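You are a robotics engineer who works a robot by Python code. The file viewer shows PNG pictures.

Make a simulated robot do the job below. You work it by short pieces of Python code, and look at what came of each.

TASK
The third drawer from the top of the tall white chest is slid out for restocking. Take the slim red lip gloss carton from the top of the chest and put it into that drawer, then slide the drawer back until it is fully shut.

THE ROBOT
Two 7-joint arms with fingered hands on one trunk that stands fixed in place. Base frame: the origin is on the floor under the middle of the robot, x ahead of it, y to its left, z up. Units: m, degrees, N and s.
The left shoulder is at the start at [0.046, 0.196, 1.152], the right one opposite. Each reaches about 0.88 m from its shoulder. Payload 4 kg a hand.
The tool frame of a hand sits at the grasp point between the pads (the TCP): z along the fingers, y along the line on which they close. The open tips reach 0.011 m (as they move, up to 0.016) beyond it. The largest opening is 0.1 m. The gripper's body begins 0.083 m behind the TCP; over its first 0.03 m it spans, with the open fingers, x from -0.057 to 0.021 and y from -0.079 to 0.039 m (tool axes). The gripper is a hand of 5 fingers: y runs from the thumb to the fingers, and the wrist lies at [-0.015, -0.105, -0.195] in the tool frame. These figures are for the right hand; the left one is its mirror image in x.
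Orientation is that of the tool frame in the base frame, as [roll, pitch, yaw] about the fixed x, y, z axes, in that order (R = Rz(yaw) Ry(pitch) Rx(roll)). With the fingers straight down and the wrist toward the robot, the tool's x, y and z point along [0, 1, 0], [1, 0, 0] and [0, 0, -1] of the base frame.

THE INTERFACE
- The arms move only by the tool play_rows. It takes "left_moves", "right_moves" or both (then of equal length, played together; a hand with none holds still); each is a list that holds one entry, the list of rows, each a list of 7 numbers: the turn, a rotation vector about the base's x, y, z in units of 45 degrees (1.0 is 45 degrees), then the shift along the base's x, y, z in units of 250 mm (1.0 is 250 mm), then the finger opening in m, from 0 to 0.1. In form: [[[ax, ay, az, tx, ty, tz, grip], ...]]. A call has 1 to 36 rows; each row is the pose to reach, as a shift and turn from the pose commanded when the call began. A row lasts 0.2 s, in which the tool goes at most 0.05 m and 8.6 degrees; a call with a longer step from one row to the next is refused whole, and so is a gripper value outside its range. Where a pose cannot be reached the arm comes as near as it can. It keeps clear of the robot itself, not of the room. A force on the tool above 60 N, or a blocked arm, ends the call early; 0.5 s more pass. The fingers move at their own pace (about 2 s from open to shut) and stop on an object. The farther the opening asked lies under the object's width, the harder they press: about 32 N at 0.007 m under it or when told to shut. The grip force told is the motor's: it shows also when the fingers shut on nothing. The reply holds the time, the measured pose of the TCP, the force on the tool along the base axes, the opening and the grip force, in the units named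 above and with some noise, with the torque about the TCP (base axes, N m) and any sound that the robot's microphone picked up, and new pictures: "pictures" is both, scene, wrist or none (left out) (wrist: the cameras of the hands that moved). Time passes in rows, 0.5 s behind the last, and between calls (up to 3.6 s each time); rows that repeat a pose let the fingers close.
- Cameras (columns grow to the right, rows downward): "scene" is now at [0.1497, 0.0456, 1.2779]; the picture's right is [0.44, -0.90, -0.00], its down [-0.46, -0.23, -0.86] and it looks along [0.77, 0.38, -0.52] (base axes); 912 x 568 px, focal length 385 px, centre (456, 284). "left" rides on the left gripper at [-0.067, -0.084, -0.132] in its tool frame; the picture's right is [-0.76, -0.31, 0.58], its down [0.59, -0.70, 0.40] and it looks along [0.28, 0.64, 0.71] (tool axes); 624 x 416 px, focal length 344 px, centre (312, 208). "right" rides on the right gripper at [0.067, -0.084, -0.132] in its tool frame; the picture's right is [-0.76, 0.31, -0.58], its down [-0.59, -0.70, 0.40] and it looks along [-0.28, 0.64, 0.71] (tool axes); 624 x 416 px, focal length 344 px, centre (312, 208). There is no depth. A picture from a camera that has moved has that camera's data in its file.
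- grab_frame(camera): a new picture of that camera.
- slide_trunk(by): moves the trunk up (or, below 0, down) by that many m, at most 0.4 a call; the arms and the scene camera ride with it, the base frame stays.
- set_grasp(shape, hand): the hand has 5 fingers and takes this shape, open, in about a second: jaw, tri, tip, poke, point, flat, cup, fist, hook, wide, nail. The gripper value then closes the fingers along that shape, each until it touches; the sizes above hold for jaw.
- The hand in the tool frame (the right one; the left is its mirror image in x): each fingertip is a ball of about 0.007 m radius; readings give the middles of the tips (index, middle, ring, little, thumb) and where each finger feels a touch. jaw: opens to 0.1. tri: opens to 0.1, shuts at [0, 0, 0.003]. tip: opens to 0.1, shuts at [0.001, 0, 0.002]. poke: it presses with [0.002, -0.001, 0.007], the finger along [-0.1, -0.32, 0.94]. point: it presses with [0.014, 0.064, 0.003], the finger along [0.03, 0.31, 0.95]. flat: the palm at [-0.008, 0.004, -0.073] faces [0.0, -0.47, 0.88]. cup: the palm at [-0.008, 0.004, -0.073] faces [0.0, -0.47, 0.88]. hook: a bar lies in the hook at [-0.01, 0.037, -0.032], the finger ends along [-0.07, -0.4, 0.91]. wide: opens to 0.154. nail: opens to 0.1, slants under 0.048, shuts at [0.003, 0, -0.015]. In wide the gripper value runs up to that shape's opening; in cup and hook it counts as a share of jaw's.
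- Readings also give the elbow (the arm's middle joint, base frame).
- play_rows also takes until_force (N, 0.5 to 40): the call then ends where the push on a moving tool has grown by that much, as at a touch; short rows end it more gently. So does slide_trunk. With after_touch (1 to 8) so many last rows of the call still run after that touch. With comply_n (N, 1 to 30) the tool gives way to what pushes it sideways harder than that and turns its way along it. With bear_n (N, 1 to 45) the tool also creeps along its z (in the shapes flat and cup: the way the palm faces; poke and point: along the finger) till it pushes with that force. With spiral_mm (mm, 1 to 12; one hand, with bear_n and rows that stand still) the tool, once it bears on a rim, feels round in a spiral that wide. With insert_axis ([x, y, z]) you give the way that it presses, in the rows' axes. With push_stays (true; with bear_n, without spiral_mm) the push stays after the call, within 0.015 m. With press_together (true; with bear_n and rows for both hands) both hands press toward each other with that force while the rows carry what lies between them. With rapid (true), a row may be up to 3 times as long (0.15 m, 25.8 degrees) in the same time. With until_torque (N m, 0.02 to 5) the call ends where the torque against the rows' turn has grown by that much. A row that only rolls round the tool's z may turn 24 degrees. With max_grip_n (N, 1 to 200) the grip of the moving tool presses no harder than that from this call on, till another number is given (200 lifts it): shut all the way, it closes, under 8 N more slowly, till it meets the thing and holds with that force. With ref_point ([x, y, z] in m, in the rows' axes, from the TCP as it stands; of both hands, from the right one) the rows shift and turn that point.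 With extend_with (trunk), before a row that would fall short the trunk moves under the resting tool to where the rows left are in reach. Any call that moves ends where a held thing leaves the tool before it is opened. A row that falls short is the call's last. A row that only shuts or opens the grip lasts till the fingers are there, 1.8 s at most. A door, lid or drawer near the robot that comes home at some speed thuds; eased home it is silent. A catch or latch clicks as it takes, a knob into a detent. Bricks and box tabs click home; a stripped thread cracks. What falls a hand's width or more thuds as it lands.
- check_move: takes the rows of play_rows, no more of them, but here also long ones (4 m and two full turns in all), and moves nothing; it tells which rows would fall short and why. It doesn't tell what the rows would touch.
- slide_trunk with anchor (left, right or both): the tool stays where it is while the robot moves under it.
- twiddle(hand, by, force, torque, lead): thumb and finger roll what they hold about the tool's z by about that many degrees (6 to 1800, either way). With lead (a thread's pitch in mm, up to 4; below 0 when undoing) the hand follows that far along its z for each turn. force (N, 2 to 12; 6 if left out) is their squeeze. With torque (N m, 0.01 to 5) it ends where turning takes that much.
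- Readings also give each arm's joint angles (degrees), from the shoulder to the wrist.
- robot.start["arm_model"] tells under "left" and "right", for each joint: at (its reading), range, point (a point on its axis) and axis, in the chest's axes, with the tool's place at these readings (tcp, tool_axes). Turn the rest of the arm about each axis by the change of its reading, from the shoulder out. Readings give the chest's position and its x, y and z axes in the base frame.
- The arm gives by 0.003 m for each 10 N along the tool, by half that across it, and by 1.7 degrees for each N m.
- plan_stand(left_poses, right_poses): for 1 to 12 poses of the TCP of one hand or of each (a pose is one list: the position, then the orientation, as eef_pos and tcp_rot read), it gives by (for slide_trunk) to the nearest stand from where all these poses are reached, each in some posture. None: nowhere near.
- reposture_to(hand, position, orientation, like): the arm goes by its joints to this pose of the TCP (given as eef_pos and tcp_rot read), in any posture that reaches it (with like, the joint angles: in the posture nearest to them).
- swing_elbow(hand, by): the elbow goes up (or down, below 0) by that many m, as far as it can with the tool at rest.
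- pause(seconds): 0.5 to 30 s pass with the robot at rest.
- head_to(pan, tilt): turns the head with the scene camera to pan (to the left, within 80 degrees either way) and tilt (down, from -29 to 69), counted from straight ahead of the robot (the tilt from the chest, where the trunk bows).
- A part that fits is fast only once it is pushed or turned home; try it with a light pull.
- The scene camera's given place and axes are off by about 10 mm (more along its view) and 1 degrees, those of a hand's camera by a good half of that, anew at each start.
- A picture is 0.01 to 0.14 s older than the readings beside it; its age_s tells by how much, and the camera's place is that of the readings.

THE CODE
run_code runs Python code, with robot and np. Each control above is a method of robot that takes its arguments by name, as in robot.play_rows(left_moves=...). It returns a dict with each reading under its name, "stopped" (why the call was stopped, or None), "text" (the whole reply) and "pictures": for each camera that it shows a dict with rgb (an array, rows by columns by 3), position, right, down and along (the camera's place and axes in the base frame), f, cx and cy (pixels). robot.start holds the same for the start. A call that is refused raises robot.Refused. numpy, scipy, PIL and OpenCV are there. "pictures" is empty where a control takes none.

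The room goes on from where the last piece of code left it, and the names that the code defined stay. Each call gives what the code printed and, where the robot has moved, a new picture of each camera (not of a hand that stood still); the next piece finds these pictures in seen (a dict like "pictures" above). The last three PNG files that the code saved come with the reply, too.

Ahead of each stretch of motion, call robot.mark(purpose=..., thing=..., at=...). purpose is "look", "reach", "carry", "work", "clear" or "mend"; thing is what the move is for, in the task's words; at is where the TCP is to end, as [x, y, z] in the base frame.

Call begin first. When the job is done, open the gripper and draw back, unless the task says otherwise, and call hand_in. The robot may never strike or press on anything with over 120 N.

Request:
begin()

```text
The code runs in /workdir/runs/start0.
t: 0.0
left_eef_pos: [0.3808, 0.3231, 1.4322]
left_tcp_rot: [-180.0, 0.0, 90.1]
left_ft_force: [-0.6, -1.0, -0.7]
left_torque: [0.03, -0.02, -0.01]
left_opening: 0.0998
left_finger_force: 0.1
left_shape: jaw
left_fingertips: [[-0.0069, 0.0553, 0.0], [0.0109, 0.057, 0.0041], [0.0277, 0.0584, 0.0003], [0.0423, 0.0522, -0.0212], [-0.0003, -0.0581, 0.0027]]
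left_joint angles: [8.8, 136.7, 39.2, 79.5, 127.7, -92.9, 19.2]
left_elbow: [0.0505, 0.4164, 1.4151]
right_eef_pos: [0.5557, -0.0689, 1.4046]
right_tcp_rot: [-180.0, 0.0, 90.1]
right_ft_force: [0.3, -0.2, -0.2]
right_torque: [0.01, -0.01, 0.0]
right_opening: 0.1
right_finger_force: 0.1
right_shape: jaw
right_fingertips: [[0.0062, 0.0554, -0.0004], [-0.0112, 0.0571, 0.0037], [-0.0278, 0.0573, 0.0005], [-0.043, 0.053, -0.021], [0.0002, -0.0571, 0.0026]]
right_joint angles: [133.8, 13.9, -69.3, 54.5, -101.2, 108.2, -141.0]
right_elbow: [0.3022, -0.2513, 1.3728]
trunk travel left (down, up): [-0.35, 0.397]
chest position: [0.0258, 0.0002, 1.1522]
chest axes: [[0.9962, 0.0001, -0.0866], [-0.0001, 1.0, -0.0001], [0.0866, 0.0001, 0.9962]]
head pan, tilt: [26.2, 31.1]
at 0 s; pictures: scene, right, left
```

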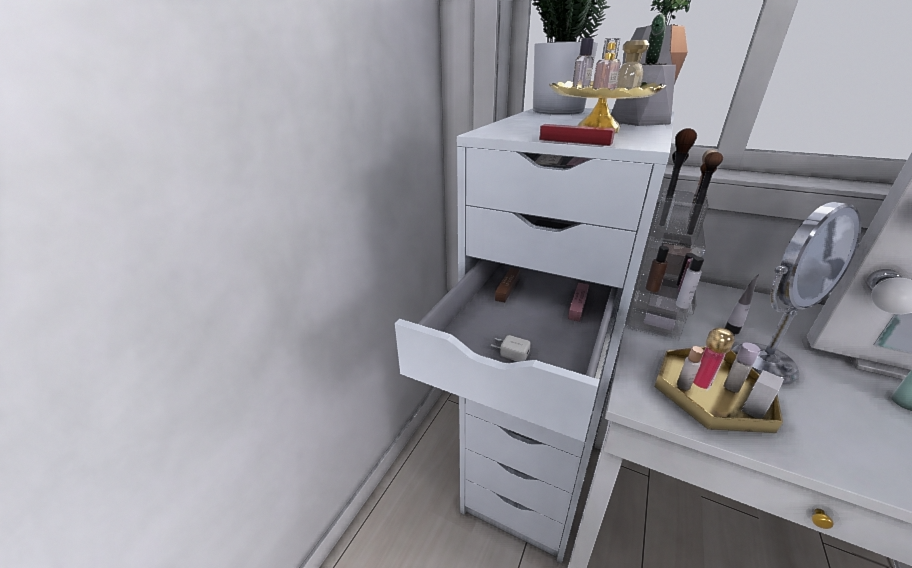

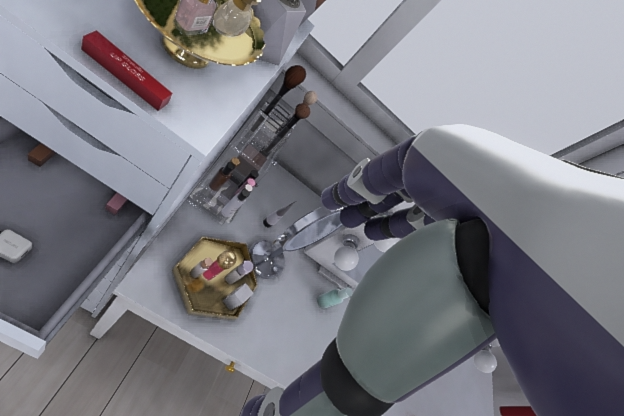

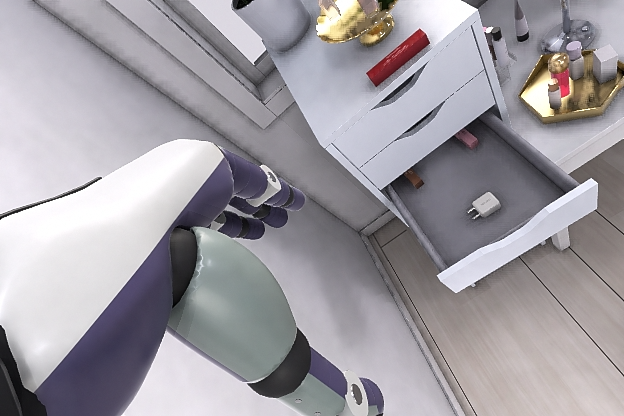

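```python
from PIL import Image
import json
S=robot.start
print(S.keys())
P0=S['pictures']
for k,p in P0.items():
    print(k,{a:(np.round(b,4).tolist() if a!='rgb' else b.shape) for a,b in p.items()})
    Image.fromarray(p['rgb']).save(f'{k}0.png')
print(S['arm_model'])
def crop(p,box,s,name):
    im=Image.fromarray(p['rgb']).crop(box); im=im.resize((im.width*s,im.height*s),Image.BICUBIC); im.save(name)
crop(P0['scene'],(440,0,740,200),4,'a.png')
crop(P0['right'],(0,0,320,200),4,'b.png')
crop(P0['left'],(300,0,620,200),4,'c.png')
```

```text
dict_keys(['stopped', 'text', 't', 'left_eef_pos', 'left_tcp_rot', 'left_ft_force', 'left_torque', 'left_opening', 'left_finger_force', 'left_shape', 'left_fingertips', 'left_joint angles', 'left_elbow', 'right_eef_pos', 'right_tcp_rot', 'right_ft_force', 'right_torque', 'right_opening', 'right_finger_force', 'right_shape', 'right_fingertips', 'right_joint angles', 'right_elbow', 'trunk travel left (down, up)', 'chest position', 'chest axes', 'head pan, tilt', 'pictures', 'arm_model'])
scene {'position': [0.1497, 0.0456, 1.2779], 'right': [0.4416, -0.8972, -0.0001], 'down': [-0.4635, -0.228, -0.8563], 'along': [0.7683, 0.3781, -0.5165], 'f': 384.9, 'cx': 456.0, 'cy': 284.0, 'age_s': 0.021, 'rgb': (568, 912, 3)}
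right {'position': [0.4719, -0.0031, 1.5371], 'right': [0.3084, -0.7579, 0.5749], 'down': [-0.7034, -0.5886, -0.3985], 'along': [0.6405, -0.2815, -0.7146], 'f': 344.0, 'cx': 312.0, 'cy': 208.0, 'age_s': 0.033, 'rgb': (416, 624, 3)}
left {'position': [0.2962, 0.2543, 1.5607], 'right': [-0.3059, -0.7572, -0.5771], 'down': [-0.7044, 0.5878, -0.3979], 'along': [0.6405, 0.2848, -0.7132], 'f': 344.0, 'cx': 312.0, 'cy': 208.0, 'age_s': 0.034, 'rgb': (416, 624, 3)}
{'left': {'at': [8.84, 136.71, 39.16, 79.53, 127.67, -92.92, 19.18], 'range': [[-66.0, 170.0], [-23.0, 147.0], [-147.0, 147.0], [2.0, 144.0], [-164.0, 164.0], [-115.0, 115.0], [-172.0, 172.0]], 'point': [[0.0195, 0.1251, 0.0003], [0.0195, 0.1961, 0.0003], [0.008, 0.2667, 0.0743], [0.0024, 0.4174, 0.2638], [0.0628, 0.4073, 0.3501], [0.2066, 0.3367, 0.4942], [0.2434, 0.3368, 0.4533]], 'axis': [[0.0, -1.0, -0.0001], [0.9881, 0.0, 0.154], [0.1121, -0.6856, -0.7193], [0.7058, 0.5645, -0.4281], [-0.6675, 0.3274, -0.6688], [-0.2434, -0.9448, -0.2196], [-0.6688, -0.0005, 0.7434]], 'slides': [False, False, False, False, False, False, False], 'tcp': [0.3283, 0.3218, 0.3091], 'tool_axes': [[-0.0009, 1.0, -0.0002], [0.9962, 0.0009, 0.0867], [0.0867, -0.0001, -0.9962]]}, 'right': {'at': [133.78, 13.95, -69.26, 54.46, -101.2, 108.18, -140.96], 'range': [[-66.0, 170.0], [-23.0, 147.0], [-147.0, 147.0], [2.0, 144.0], [-164.0, 164.0], [-115.0, 115.0], [-172.0, 172.0]], 'point': [[0.0195, -0.1253, 0.0003], [0.0195, -0.1963, 0.0002], [0.0917, -0.2211, 0.0694], [0.2574, -0.2514, 0.2433], [0.3107, -0.2128, 0.3262], [0.384, -0.0839, 0.4825], [0.4207, -0.0839, 0.4416]], 'axis': [[0.0, -1.0, -0.0001], [0.6922, 0.0001, -0.7217], [0.7004, -0.2411, 0.6718], [-0.709, -0.3437, 0.6158], [0.3401, 0.5983, 0.7255], [-0.4683, 0.7768, -0.4211], [0.6687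, 0.0001, -0.7435]], 'slides': [False, False, False, False, False, False, False], 'tcp': [0.5056, -0.0689, 0.2974], 'tool_axes': [[0.0, 1.0, 0.0001], [0.9962, 0.0, 0.0866], [0.0866, 0.0001, -0.9962]]}}
at 0 s; pictures: a.png, b.png, c.png
```

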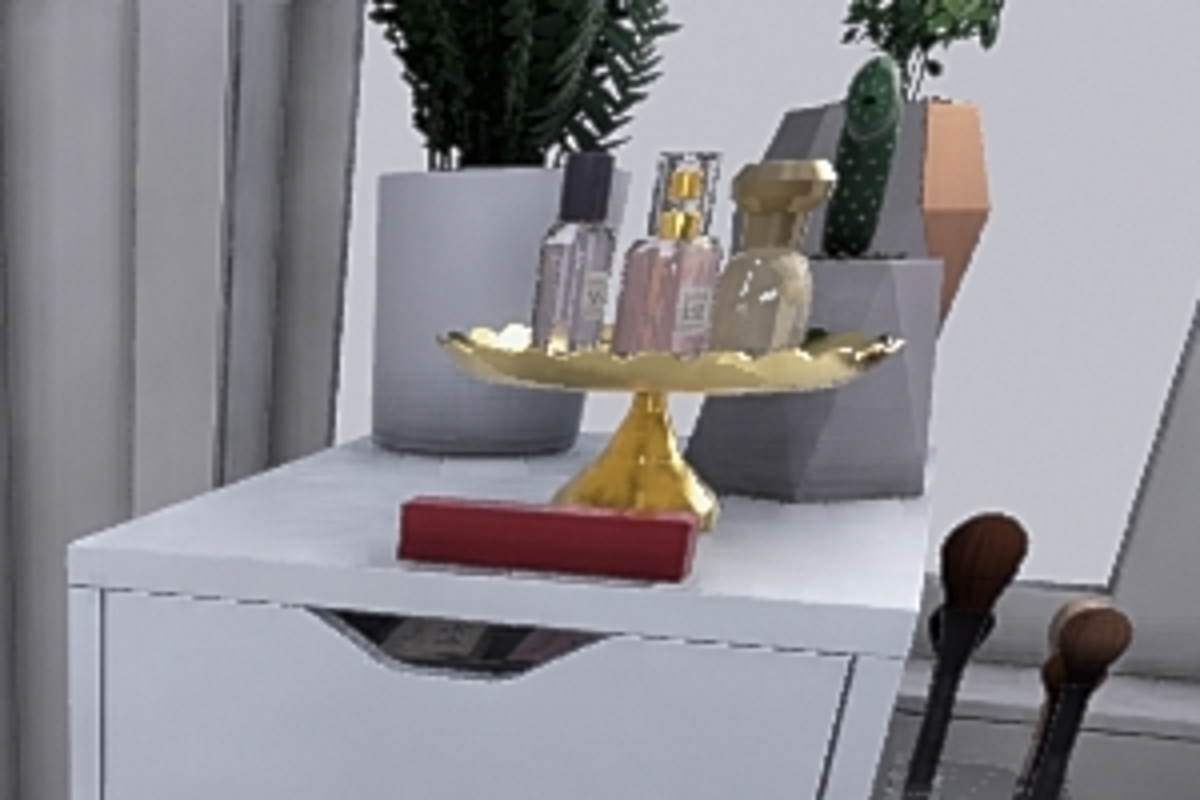

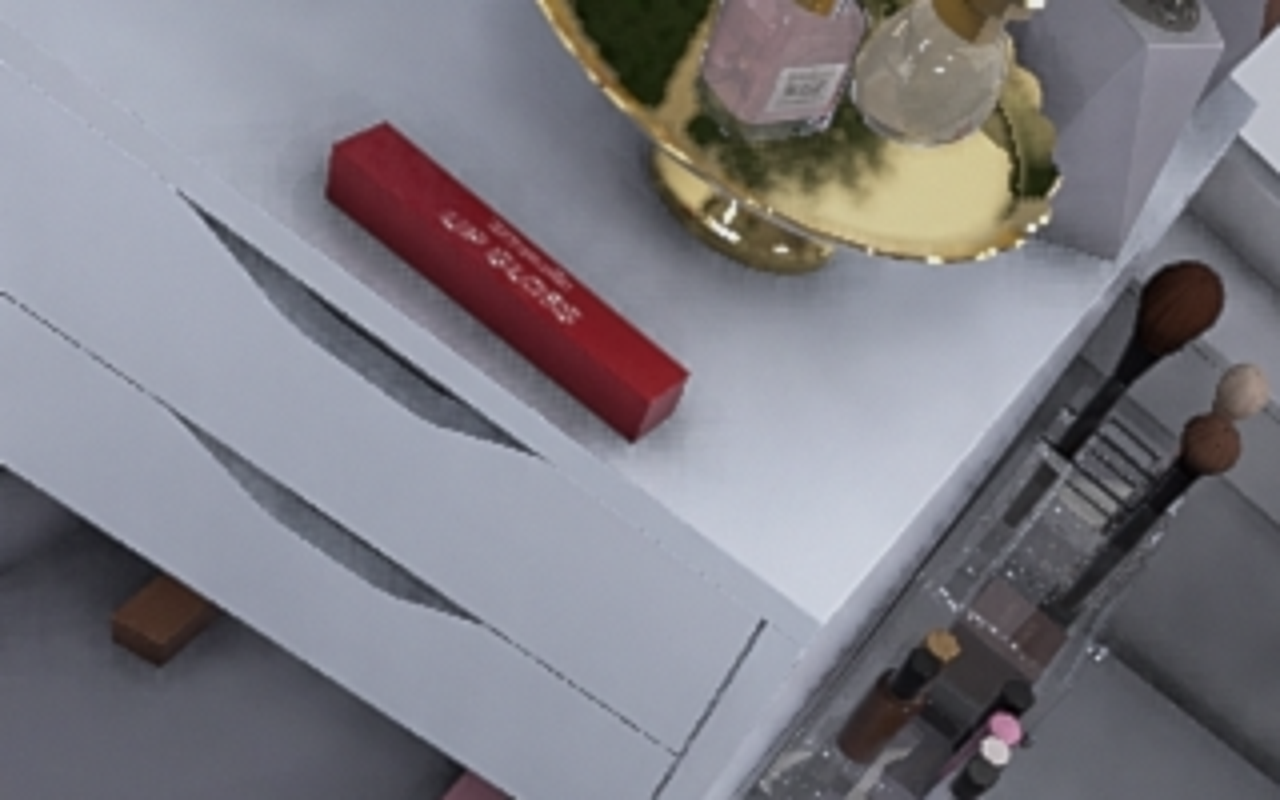

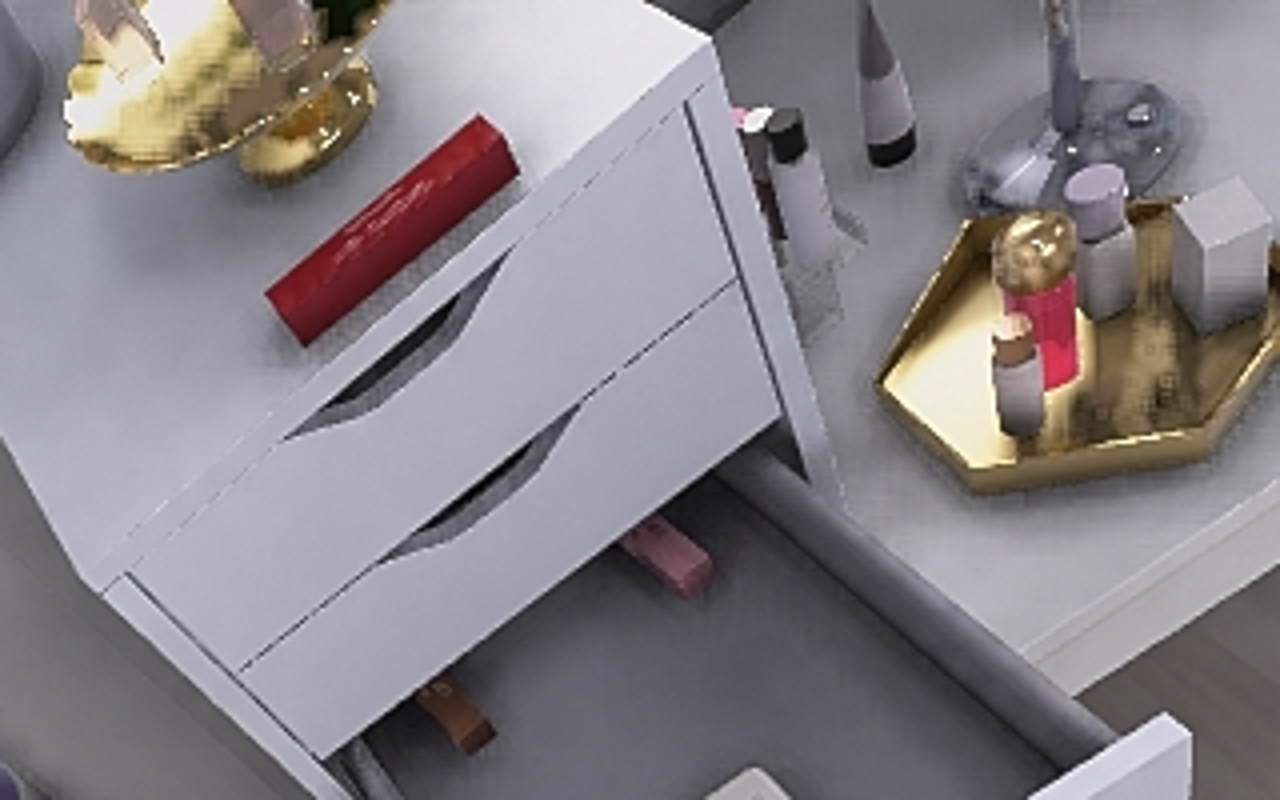

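```python
crop(P0['scene'],(380,230,660,450),4,'a.png')
crop(P0['right'],(0,100,200,380),4,'b.png')
crop(P0['left'],(370,90,620,310),4,'c.png')
def ray(p,uv):
    d=np.array(p['along'])+np.array(p['right'])*(uv[0]-p['cx'])/p['f']+np.array(p['down'])*(uv[1]-p['cy'])/p['f']
    return np.array(p['position']),d/np.linalg.norm(d)
def tri(obs):
    A=np.zeros((3,3));b=np.zeros(3)
    for p,uv in obs:
        o,d=ray(p,uv);M=np.eye(3)-np.outer(d,d);A+=M;b+=M@o
    X=np.linalg.solve(A,b)
    return np.round(X,4),[np.round(np.array(proj(p,X))-uv,1).tolist() for p,uv in obs]
def proj(p,X):
    v=np.array(X)-np.array(p['position']);z=v@np.array(p['along'])
    return (p['cx']+p['f']*(v@np.array(p['right']))/z,p['cy']+p['f']*(v@np.array(p['down']))/z)
def onz(p,uv,z):
    o,d=ray(p,uv);return np.round(o+d*(z-o[2])/d[2],4)
sc,ri,le=P0['scene'],P0['right'],P0['left']
print('TFL',tri([(sc,(457,136.3)),(le,(322,145))]))
print('TFR',tri([(sc,(669.5,152.5)),(le,(478,9.5)),(ri,(205.5,155.5))]))
print('carton bottom front left',tri([(sc,(440+398/4,559/4)),(le,(300+305/4,346/4)),(ri,(327/4,194/4))]))
print('carton bottom front right',tri([(sc,(440+683/4,583/4)),(le,(300+521/4,173/4)),(ri,(633/4,442/4))]))
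print('carton top back left',tri([(sc,(440+415/4,497/4)),(le,(300+265/4,294/4)),(ri,(386/4,122/4))]))
print('carton top back right',tri([(sc,(440+699/4,515/4)),(le,(300+481/4,115/4)),(ri,(690/4,375/4))]))
```

```text
TFL (array([0.7673, 0.3491, 1.1548]), [[-0.7, 0.3], [0.2, -0.8]])
TFR (array([0.7762, 0.0232, 1.1542]), [[-0.7, 2.9], [4.0, -3.6], [-2.6, -4.9]])
carton bottom front left (array([0.794 , 0.2121, 1.1534]), [[0.1, 2.0], [1.8, -1.4], [-2.7, -4.6]])
carton bottom front right (array([0.7891, 0.1031, 1.1539]), [[-0.8, 2.7], [3.1, -2.8], [-2.4, -4.7]])
carton top back left (array([0.8142, 0.212 , 1.1735]), [[0.7, 2.4], [1.7, -1.6], [-3.5, -5.4]])
carton top back right (array([0.8087, 0.1026, 1.1747]), [[0.1, 2.9], [2.8, -2.8], [-3.2, -5.3]])
at 0 s; pictures: a.png, b.png, c.png
```

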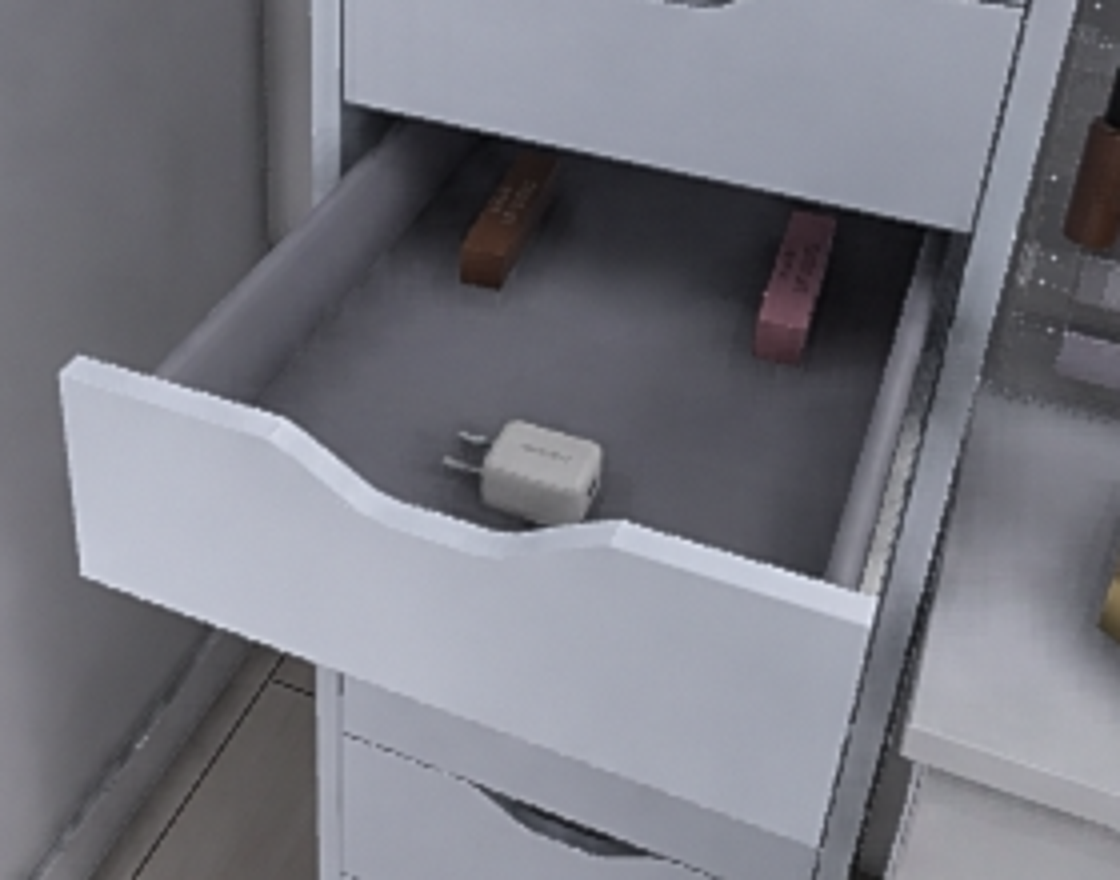

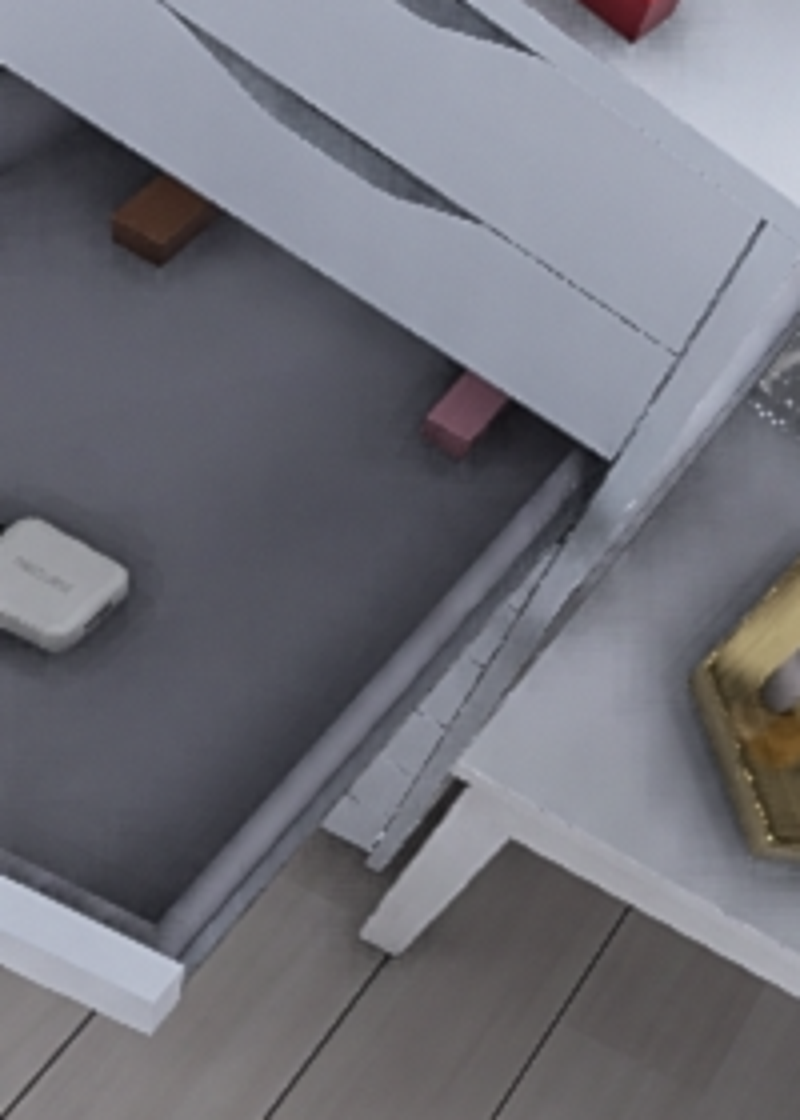

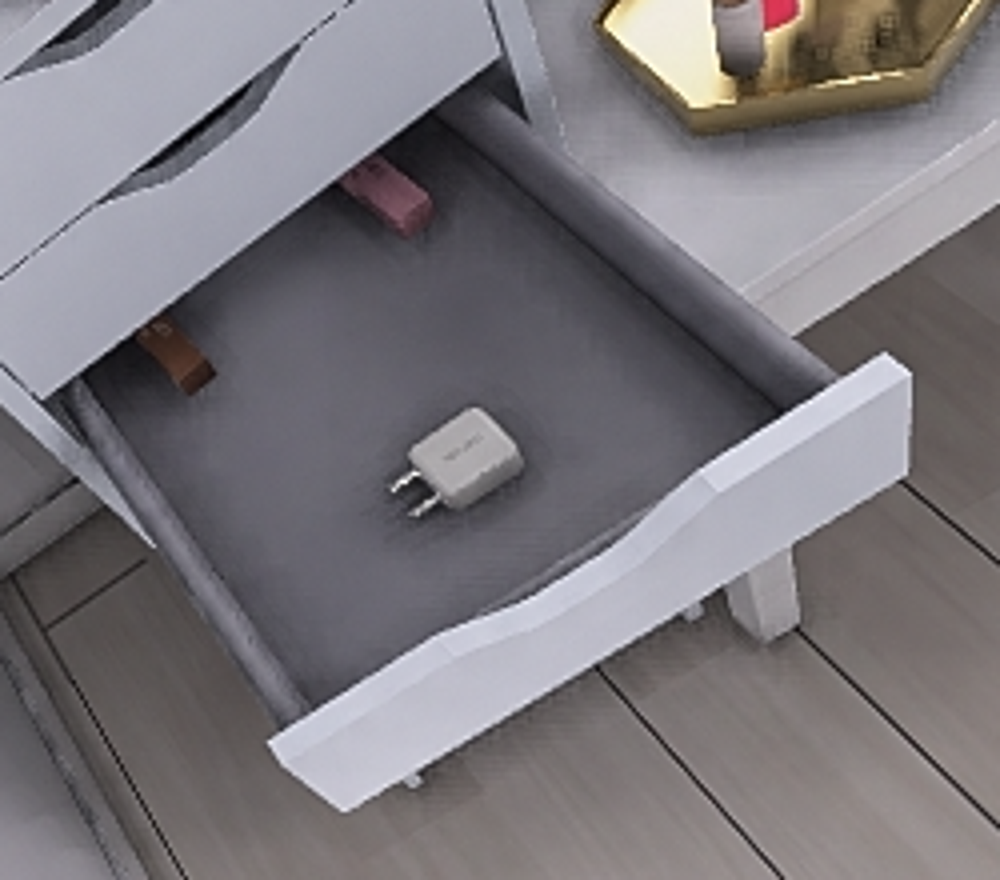

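```python
from scipy.optimize import least_squares
from scipy.spatial.transform import Rotation as Rot
def A(x,y): return (380+x/4-.5,230+y/4-.5)
def B(x,y): return (x/4-.5,100+y/4-.5)
def C(x,y): return (370+x/4-.5,90+y/4-.5)
def A1(x,y): return (440+x/4-.5,y/4-.5)
def B1(x,y): return (x/4-.5,y/4-.5)
def C1(x,y): return (300+x/4-.5,y/4-.5)
cams={'s':sc,'r':ri,'l':le}
pts={
'TFL':{'s':A1(68,545),'l':C1(88,580)},
'TFR':{'s':A1(918,610),'l':C1(712,38),'r':B1(822,622)},
'cBFL':{'s':A1(398,559),'l':C1(305,346),'r':B1(327,194)},
'cBFR':{'s':A1(683,583),'l':C1(521,173),'r':B1(633,442)},
'cTBL':{'s':A1(415,497),'l':C1(265,294),'r':B1(386,122)},
'cTBR':{'s':A1(699,515),'l':C1(481,115),'r':B1(690,375)},
'd1TR':{'s':A1(853,655),'l':C1(686,100),'r':B1(765,620)},
'd1TL':{'s':A1(102,589),'l':C1(126,572)},
'dTRo':{'s':A(869,628),'r':B(153,1000),'l':C(911,375)},
'dTRi':{'s':A(877,598),'r':B(183,965),'l':C(886,351)},
'dBRo':{'s':A(817,849),'r':B(152,1035),'l':C(908,477)},
'dTLo':{'s':A(60,375),'l':C(281,766)},
'dTLi':{'s':A(78,355),'l':C(268,742)},
'dBLo':{'s':A(81,573),'l':C(346,812)},
'd2BL':{'s':A(343,100),'l':C(42,400)},
'd2BR':{'s':A(970,233),'r':B(611,461),'l':C(500,57)},
'brBR':{'s':A(499,289),'r':B(159,266),'l':C(215,375)},
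'brBL':{'s':A(461,281),'r':B(113,238),'l':C(193,396)},
'pkBR':{'s':A(800,364),'r':B(459,459),'l':C(432,220)},
'pkBL':{'s':A(755,355),'r':B(424,435),'l':C(411,239)},
'chg':{'s':A(545,452),'r':B(45,572),'l':C(462,447)},
'notchR':{'s':A(612,548),'l':C(718,492)},
'notchL':{'s':A(270,444),'l':C(452,657)},
'tableFL':{'s':A(902,725),'r':B(452,772)},
}
def adj(p,e):
    R=np.array([p['right'],p['down'],p['along']]).T
    R2=R@Rot.from_rotvec(e[3:]).as_matrix()
    q=dict(p);q['position']=np.array(p['position'])+R@e[:3];q['right'],q['down'],q['along']=R2.T;return q
sig={'s':np.array([.006,.006,.01,.01,.01,.01]),'r':np.array([.0035,.0035,.006,.006,.006,.006]),'l':np.array([.0035,.0035,.006,.006,.006,.006])}
names=list(pts)
X0=np.array([tri([(cams[c],np.array(uv)) for c,uv in pts[n].items()])[0] for n in names])
def res(v):
    cs={c:adj(cams[c],v[6*i:6*i+6]) for i,c in enumerate('srl')}
    X=dict(zip(names,v[18:].reshape(-1,3)));r=[]
    for n in names:
        for c,uv in pts[n].items(): r+=list((np.array(proj(cs[c],X[n]))-uv)/0.5)
    for i,c in enumerate('srl'): r+=list(v[6*i:6*i+6]/sig[c])
    for a,b in [('TFL','TFR'),('dTLo','dTRo'),('d2BL','d2BR'),('dTRo','dTRi'),('brBR','pkBR'),('TFL','cBFL'),('dBLo','dBRo'),('d1TL','d1TR')]: r.append((X[a][2]-X[b][2])/.001)
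    for a,b in [('d1TR','d2BR'),('d1TL','d2BL'),('dTRo','dBRo'),('dTLo','dBLo')]: r+=list((X[a][:2]-X[b][:2])/.001)
    return np.array(r)
o=least_squares(res,np.r_[np.zeros(18),X0.ravel()],loss='soft_l1')
E=dict(zip('srl',o.x[:18].reshape(3,6)));print(np.round(o.x[:18].reshape(3,6),4),np.sqrt(np.mean(o.fun**2)))
XX=dict(zip(names,o.x[18:].reshape(-1,3)))
for n in names: print(n,np.round(XX[n],4))
sc2,ri2,le2=[adj(cams[c],E[c]) for c in 'srl']
```

```text
[[ 0.0089  0.0015  0.0003  0.0016 -0.0118  0.0052]
 [-0.0036 -0.0001  0.002   0.0109  0.0013  0.0044]
 [-0.0012 -0.0009 -0.0128 -0.0015  0.0042  0.0049]] 0.6720386591844215
TFL [0.7674 0.3465 1.156 ]
TFR [0.7744 0.0221 1.1561]
cBFL [0.7928 0.2107 1.1561]
cBFR [0.7872 0.1019 1.1563]
cTBL [0.8132 0.2101 1.1761]
cTBR [0.807  0.101  1.1769]
d1TR [0.7744 0.0381 1.1391]
d1TL [0.7738 0.3329 1.1385]
dTRo [0.5254 0.0387 0.9308]
dTRi [0.5379 0.0385 0.9316]
dBRo [0.525  0.0381 0.8287]
dTLo [0.5246 0.3311 0.9305]
dTLi [0.5365 0.3304 0.9319]
dBLo [0.5246 0.331  0.8292]
d2BL [0.774  0.3321 0.9319]
d2BR [0.7743 0.0389 0.9318]
brBR [0.7781 0.2466 0.8417]
brBL [0.7763 0.2662 0.8421]
pkBR [0.7773 0.0986 0.8418]
pkBL [0.7764 0.1165 0.8424]
chg [0.6381 0.1749 0.8656]
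notchR [0.5268 0.1187 0.9287]
notchL [0.527  0.2431 0.9271]
tableFL [0.682  0.0153 0.7365]
at 0 s; pictures: none, as the robot has not moved
```

```python
rimR=[B1(*p) for p in [(540,0),(580,60),(650,140),(740,205),(850,248),(940,262),(1010,245),(1055,205)]]
rimL=[C1(*p) for p in [(68,100),(80,150),(130,172),(200,158),(270,120),(340,62),(385,10)]]
rimS=[A1(437,340),A1(903,343)]
def rr(v):
    r=[]
    th=np.linspace(0,2*np.pi,720)
    Xc=np.c_[v[0]+v[3]*np.cos(th),v[1]+v[3]*np.sin(th),v[2]+0*th]
    for cam,pp in [(ri2,rimR),(le2,rimL),(sc2,rimS)]:
        U=np.array([proj(cam,x) for x in Xc])
        for p in pp: r.append(np.min(np.linalg.norm(U-p,axis=1)))
    return r
o2=least_squares(rr,[.92,.15,1.24,.09],diff_step=1e-3);print(o2.x,np.round(o2.fun,1))
print('base',onz(ri2,B1(745,215),1.16),onz(le2,C1(305,120),1.16))
print('bottle', tri([(sc2,A1(785,170)),(ri2,B1(1010,-5))]))
print('charger',[onz(le2,C(*p),.866) for p in [(408,452),(475,405),(510,440),(445,488)]],[onz(le2,C(*p),.855) for p in [(392,490),(410,515)]])
print('side walls',[onz(le2,C(*p),.842) for p in [(440,130),(780,412)]],[onz(sc2,A(*p),.842) for p in [(265,385),(420,210)]],[onz(ri2,B(*p),.842) for p in [(0,185)]])
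print(tri([(sc2,A(925,240)),(ri2,B(575,460)),(le2,C(480,92))]))
# wall on the left: floor line
print('wall',[onz(sc2,p,0) for p in [(333,565),(447,400)]])
```

```text
[0.91899948 0.14087579 1.22713898 0.09231638] [0.5 0.6 1.  1.3 0.1 0.5 1.2 0.7 0.5 0.1 0.1 0.  0.3 0.5 0.6 0.2 0.6]
base [0.9038 0.1349 1.16  ] [0.917 0.142 1.16 ]
bottle (array([0.9236, 0.0999, 1.2868]), [[3.6, 0.8], [-3.2, -3.9]])
charger [array([0.6531, 0.1954, 0.866 ]), array([0.654 , 0.1557, 0.866 ]), array([0.6273, 0.1551, 0.866 ]), array([0.6249, 0.1934, 0.866 ])] [array([0.6457, 0.2131, 0.855 ]), array([0.6283, 0.2143, 0.855 ])]
side walls [array([0.8263, 0.062 , 0.842 ]), array([0.5755, 0.057 , 0.842 ])] [array([0.6547, 0.3153, 0.842 ]), array([0.8324, 0.3127, 0.842 ])] [array([0.7699, 0.3105, 0.842 ])]
(array([0.7696, 0.0544, 0.9251]), [[0.0, 0.9], [-1.1, -1.6], [1.2, -1.0]])
wall [array([0.469 , 0.6121, 0.    ]), array([1.1659, 0.6034, 0.    ])]
at 0 s; pictures: none, as the robot has not moved
```

```python
from PIL import ImageDraw
def Rof(rpy): return Rot.from_euler('xyz',rpy,degrees=True).as_matrix()
def toolgrid(p,pos,rpy,xt,box,s,name,ys=np.arange(-.08,.081,.01),zs=np.arange(-.12,.021,.01)):
    im=Image.fromarray(p['rgb']).crop(box); im=im.resize((im.width*s,im.height*s),Image.BICUBIC)
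    d=ImageDraw.Draw(im);R=Rof(rpy)
    f=lambda y,z:tuple((np.array(proj(p,np.array(pos)+R@[xt,y,z]))+.5-box[:2])*s)
    for y in ys:
        d.line([f(y,zs[0]),f(y,zs[-1])],fill=(255,255,0) if abs(y)<1e-6 else (255,0,0));d.text(f(y,zs[-1]),f'y{y*100:.0f}',fill=(0,0,0))
    for z in zs:
        d.line([f(ys[0],z),f(ys[-1],z)],fill=(255,255,0) if abs(z)<1e-6 else (0,160,0));d.text(f(ys[-1],z),f'z{z*100:.0f}',fill=(0,0,0))
    im.save(name)
toolgrid(le,S['left_eef_pos'],S['left_tcp_rot'],-.007,(80,100,420,416),4,'a.png',ys=np.arange(-.07,.081,.01),zs=np.arange(-.11,.021,.01))
```

```text
at 0 s; pictures: a.png
```

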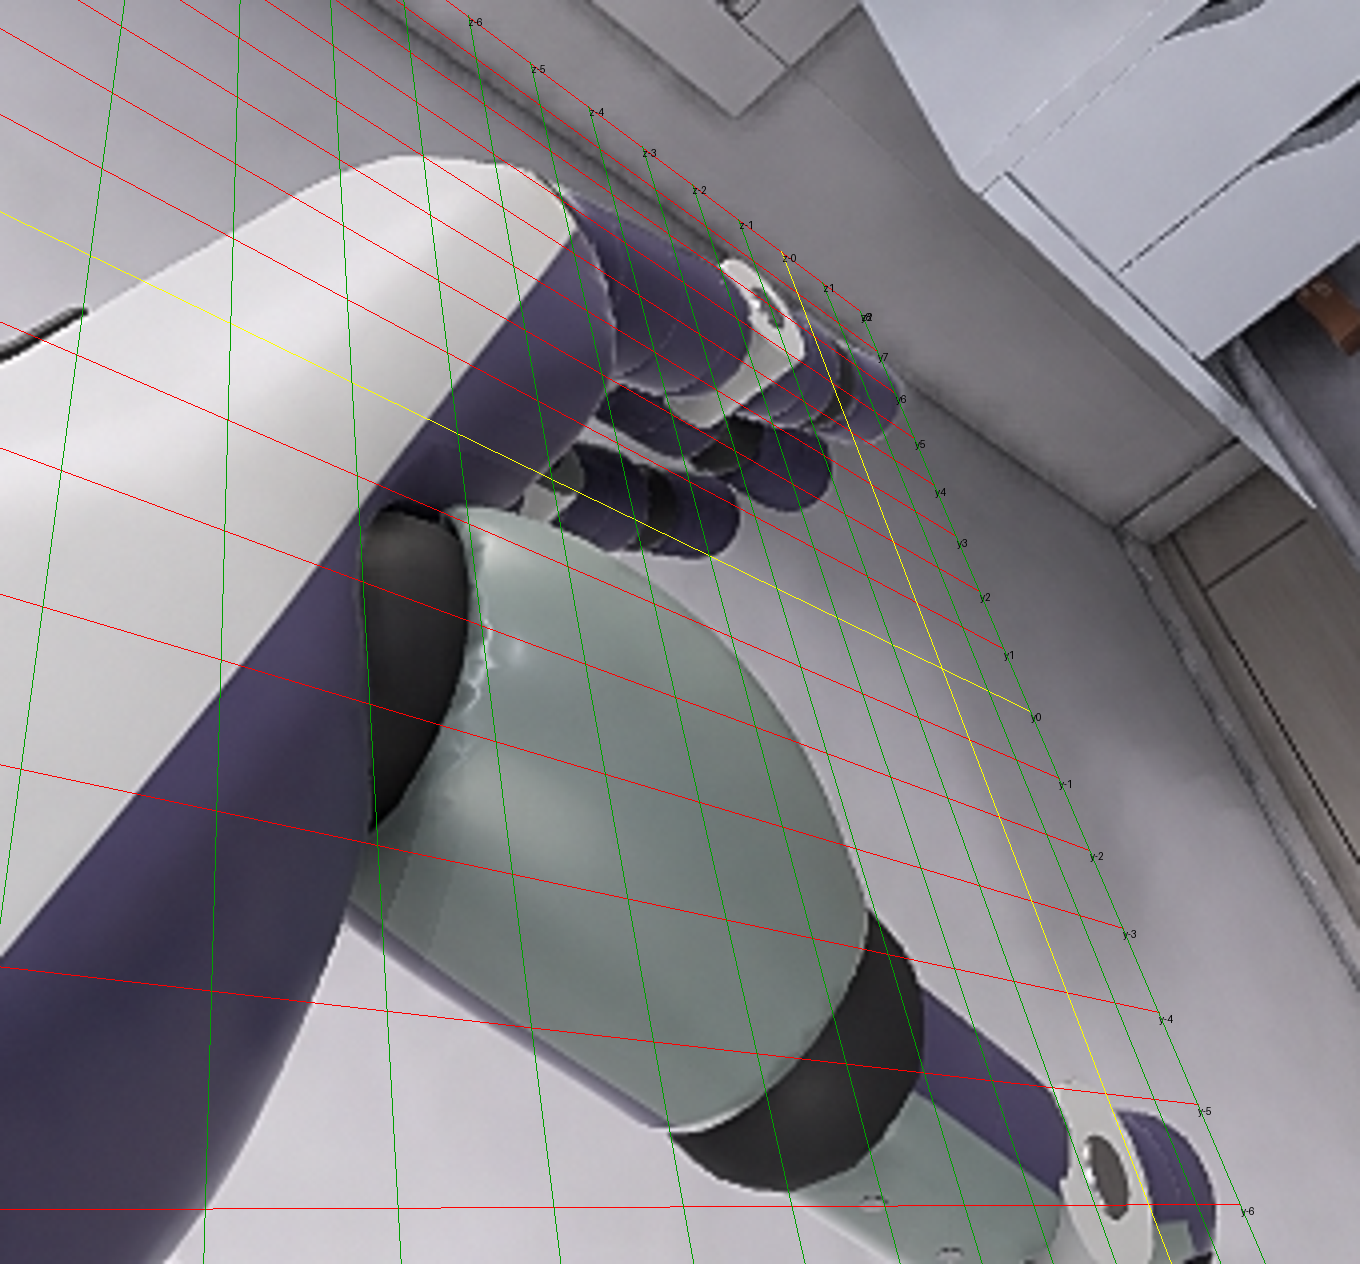

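```python
from scipy.interpolate import PchipInterpolator
Rdown=np.array([[0,1,0],[1,0,0],[0,0,-1.]]).T
def Rt(tilt,yaw=0,roll=0):
    return Rot.from_euler('z',yaw,degrees=True).as_matrix()@Rot.from_euler('x',roll,degrees=True).as_matrix()@Rot.from_euler('y',-tilt,degrees=True).as_matrix()@Rdown
cmd={'p':np.array(S['left_eef_pos']),'R':Rof(S['left_tcp_rot']),'g':0.1}
def mkrows(wps,step=0.04,astep=7,ease=True,n=None):
    P=[np.zeros(7)];P[0][6]=cmd['g']
    for p,R,g in wps: P.append(np.r_[Rot.from_matrix(R@cmd['R'].T).as_rotvec(degrees=True),np.array(p)-cmd['p'],g])
    P=np.array(P);D=np.diff(P,axis=0)
    L=np.maximum(np.maximum(np.linalg.norm(D[:,3:6],axis=1)/step,np.linalg.norm(D[:,:3],axis=1)/astep),1e-3)
    s=np.r_[0,np.cumsum(L)];f=PchipInterpolator(s,P)
    if n is None: n=int(np.ceil(s[-1]))+(2 if ease else 0)
    t=np.arange(1,n+1)/n
    if ease:
        v=np.minimum(np.minimum(np.arange(1,n+1),np.arange(n,0,-1))/2.5,1);t=np.cumsum(v)/v.sum()
    Q=f(t*s[-1]);Q[:,:3]/=45;Q[:,3:6]/=.25;Q[:,6]=np.clip(Q[:,6],0,.1)
    return Q.tolist()
def show(r):
    for k in ['stopped','t','left_eef_pos','left_tcp_rot','left_ft_force','left_torque','left_opening','left_finger_force','left_fingertips','left_elbow','left_joint angles','chest position']: print(k,r.get(k))
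    print([l for l in r['text'].split('\n') if any(w in l.lower() for w in ['touch','sound','short','heard','stop'])])
def play(rows,**kw):
    r=robot.play_rows(left_moves=[rows],**kw)
    if r['stopped']:
        cmd['p']=np.array(r['left_eef_pos']);cmd['R']=Rof(r['left_tcp_rot'])
    else:
        q=np.array(rows[-1]);cmd['p']=cmd['p']+q[3:6]*.25;cmd['R']=Rot.from_rotvec(q[:3]*45,degrees=True).as_matrix()@cmd['R']
    cmd['g']=rows[-1][6]
    show(r);return r
RG=Rt(11,-3)
rows=mkrows([([0.745,0.192,1.215],RG,0.038)])
print(len(rows),robot.check_move(left_moves=[rows])['text'])
print(robot.check_move(left_moves=[mkrows([([0.745,0.192,1.215],RG,0.038),([0.80,0.19,1.17],RG,0.038),([0.71,0.19,1.19],RG,0.038),([0.71,0.19,0.855],RG,0.038)])])['text'])
```

```text
14 left hand would fall short: row 13, 14 (row 13: joint 2 at its end (1 is at the shoulder); short by 0.02 m and 1.0 degrees; another posture of the arm reaches the last pose; with extend_with the robot looks for a place from which the rows are in reach)
left fingertips at the last pose, as now bent (base frame): [[0.798, 0.182, 1.226], [0.802, 0.199, 1.222], [0.803, 0.216, 1.226], [0.795, 0.231, 1.246], [0.688, 0.194, 1.201]]
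left hand would fall short: row 12, 13, 14, 15, 16, 25, 26 (row 12: joint 2 at its end (1 is at the shoulder); short by 0.028 m and 0.0 degrees; another posture of the arm reaches the last pose; with extend_with the robot looks for a place from which the rows are in reach)
left fingertips at the last pose, as now bent (base frame): [[0.763, 0.18, 0.866], [0.767, 0.197, 0.862], [0.768, 0.214, 0.866], [0.76, 0.229, 0.886], [0.653, 0.192, 0.841]]
at 0 s; pictures: scene
```

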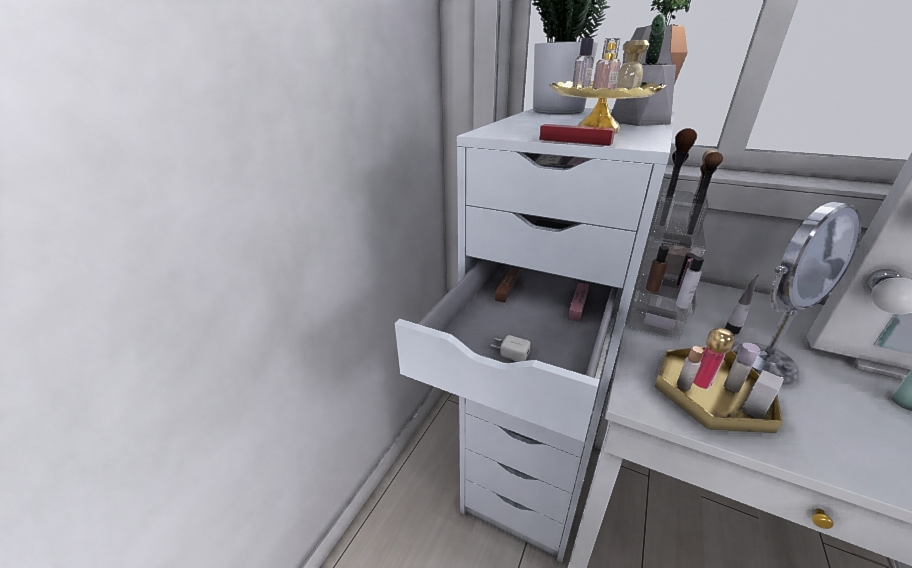

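```python
AM=S['arm_model']['left'];q0=np.array(AM['at']);rng=np.array(AM['range'])
Cp=np.array(S['chest position']);CR=np.array(S['chest axes']).T
def fk(q,Cp=Cp,CR=CR):
    R=np.eye(3);t=np.zeros(3);J=[]
    for i in range(7):
        a=np.array(AM['axis'][i]);a/=np.linalg.norm(a);p=np.array(AM['point'][i])
        J.append(Cp+CR@(R@p+t))
        Ri=Rot.from_rotvec(a*np.radians(q[i]-q0[i])).as_matrix()
        t=R@(p-Ri@p)+t;R=R@Ri
    return Cp+CR@(R@np.array(AM['tcp'])+t),CR@R@np.array(AM['tool_axes']).T,np.array(J)
print(fk(q0))
def ik(p,R,qs,w=0.002):
    def f(q):
        P,Rr,_=fk(q);return np.r_[(P-p)*100,Rot.from_matrix(Rr@R.T).as_rotvec()*20,(q-qs)*w]
    o=least_squares(f,np.clip(qs,rng[:,0]+3,rng[:,1]-3),bounds=(rng[:,0]+2,rng[:,1]-2));return o.x,np.linalg.norm(o.fun[:6])
rs=np.random.default_rng(0)
for tgt in [[0.745,0.192,1.215],[0.80,0.19,1.17],[0.71,0.18,0.855]]:
    print(tgt)
    sol=[]
    for k in range(30):
        qs=q0 if k==0 else rs.uniform(rng[:,0],rng[:,1])
        q,e=ik(np.array(tgt),RG,qs)
        if e<.1: sol.append(q)
    for q in sorted(sol,key=lambda q:np.abs(q-q0).max()): print(np.round(q),np.round(fk(q)[2][3],3))
```

```text
(array([0.37958834, 0.32206374, 1.43166246]), array([[-1.0139000e-03,  9.9992257e-01,  9.9630000e-05],
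       [ 9.9999989e-01,  1.0082900e-03, -1.9095000e-04],
       [-2.2130000e-04,  9.9530000e-05, -9.9992265e-01]]), array([[0.04523937, 0.12530198, 1.15079765],
       [0.04523227, 0.19630198, 1.15079055],
       [0.04017731, 0.26690823, 1.22549819],
       [0.05099422, 0.41762662, 1.41474798],
       [0.11863929, 0.40754129, 1.49549041],
       [0.27437897, 0.33697008, 1.62659681],
       [0.30749718, 0.33706967, 1.58266534]]))
[0.745, 0.192, 1.215]
[ 96.  19. -36.  58.  39. -88.  15.] [0.375 0.291 1.181]
[ 91.  10. -16.  57.  20. -93.   6.] [0.386 0.248 1.159]
[ 90.   3.  -2.  58.   6. -95.  -2.] [0.389 0.214 1.153]
[140. -15. 145.  57.  57.  45. 147.] [0.3   0.125 1.371]
[140. -15. 145.  58.  57.  45. 147.] [0.3   0.125 1.371]
[134. -21. 126.  57.  77.  53. 143.] [0.313 0.096 1.343]
[134. -21. 126.  58.  77.  53. 143.] [0.313 0.096 1.343]
[134. -21. 126.  58.  77.  53. 143.] [0.313 0.096 1.343]
[102. -21.  54.  58. 133.  85. 151.] [0.37  0.096 1.208]
[ 119.   29.  -93.   58.  -98.   66. -152.] [0.333 0.337 1.278]
[ 134.  -21.  126.   57. -103.  -53.  -37.] [0.313 0.096 1.343]
[ 106.   27.  -64.   58. -119.   78. -156.] [0.355 0.327 1.225]
[ 140.  -15.  145.   58. -123.  -45.  -33.] [0.3   0.125 1.371]
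[  94.   16.  -28.   58. -148.   90. -168.] [0.38  0.276 1.17 ]
[0.8, 0.19, 1.17]
[107.  19. -74.  38.  69. -65.  16.] [0.37  0.28  1.231]
[101.  16. -51.  38.  49. -71.  12.] [0.378 0.267 1.205]
[ 98.  12. -36.  38.  36. -75.   8.] [0.383 0.252 1.191]
[ 96.   9. -25.  38.  26. -77.   5.] [0.386 0.239 1.183]
[112.  20. -89.  38.  81. -60.  18.] [0.364 0.282 1.248]
[ 94.   3.  -5.  38.   8. -79.  -2.] [0.388 0.213 1.176]
[114.  19. -97.  38.  88. -58.  18.] [0.361 0.282 1.258]
[ 94.  -1.   8.  38.  -4. -79.  -7.] [0.389 0.194 1.177]
[115.  19. -99.  38.  90. -57.  18.] [0.36  0.282 1.261]
[127.  -9. 145.  38.  50.  45. 158.] [0.348 0.159 1.31 ]
[ 118.   19. -108.   38.   98.  -54.   18.] [0.357 0.279 1.272]
[109. -16.  80.  38. 113.  66. 154.] [0.372 0.128 1.238]
[ 122.   17. -122.   38.  112.  -50.   16.] [0.352 0.271 1.287]
[103. -15.  61.  38. 129.  71. 157.] [0.378 0.136 1.216]
[102. -14.  55.  38. -46. -72. -21.] [0.38 0.14 1.21]
[ 127.   12. -144.   38.  -45.   44. -169.] [0.346 0.253 1.308]
[ 114.   19.  -97.   38.  -92.   58. -162.] [0.361 0.282 1.258]
[118. -16. 110.  38. -93. -56. -28.] [0.36  0.131 1.275]
[ 113.   20.  -92.   38.  -96.   59. -162.] [0.363 0.282 1.252]
[0.71, 0.18, 0.855]
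[ 56.  31. -47.  82.  28. -61.  35.] [0.296 0.355 0.976]
[ 55.  30. -45.  82.  28. -62.  33.] [0.295 0.351 0.97 ]
[ 72.  39. -75.  82.  37. -52.  51.] [0.313 0.388 1.048]
[ 45.  15. -18.  82.  15. -69.  13.] [0.282 0.275 0.913]
[ 44.  13. -16.  82.  13. -69.  11.] [0.281 0.266 0.91 ]
[ 43.   9. -11.  82.  10. -70.   7.] [0.28  0.247 0.904]
[ 43.   3.  -3.  82.   5. -71.  -0.] [0.279 0.213 0.899]
[ 43.   2.  -1.  82.   4. -71.  -2.] [0.279 0.207 0.898]
[ 43.  -7.  10.  82.  -3. -71. -12.] [0.281 0.159 0.902]
[  99.   36. -119.   82.   45.  -37.   76.] [0.339 0.376 1.159]
[ 100.   36. -119.   82.   45.  -36.   76.] [0.339 0.376 1.16 ]
[ 101.   35. -122.   82.   45.  -36.   78.] [0.341 0.373 1.166]
[ 104.   33. -128.   82. -135.   33.  -98.] [0.344 0.364 1.181]
[ 113.   26. -145.   82. -137.   25.  -81.] [0.355 0.329 1.223]
[  86.   39.  -96.   82. -138.   45. -118.] [0.325 0.391 1.101]
[  74.   39.  -77.   82. -142.   52. -128.] [0.314 0.389 1.053]
[  47.   19.  -25.   82. -162.   67. -161.] [0.285 0.299 0.925]
at 0 s; pictures: none, as the robot has not moved
```

```python
robot.mark(purpose="look",thing="wall beside the left arm",at=list(S['left_eef_pos']))
r=robot.head_to(pan=72,tilt=28)
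H1=r['pictures']['scene'];print({a:np.round(b,4).tolist() for a,b in H1.items() if a!='rgb'})
crop(sc,(280,370,480,568),4,'a.png')
crop(le,(330,190,480,416),4,'b.png')
```

```text
{'position': [0.0898, 0.0995, 1.2834], 'right': [0.9505, -0.3106, -0.0003], 'down': [-0.1465, -0.4474, -0.8823], 'along': [0.2739, 0.8387, -0.4707], 'f': 384.9, 'cx': 456.0, 'cy': 284.0, 'age_s': 0.048}
at 2 s; pictures: scene, a.png, b.png
```

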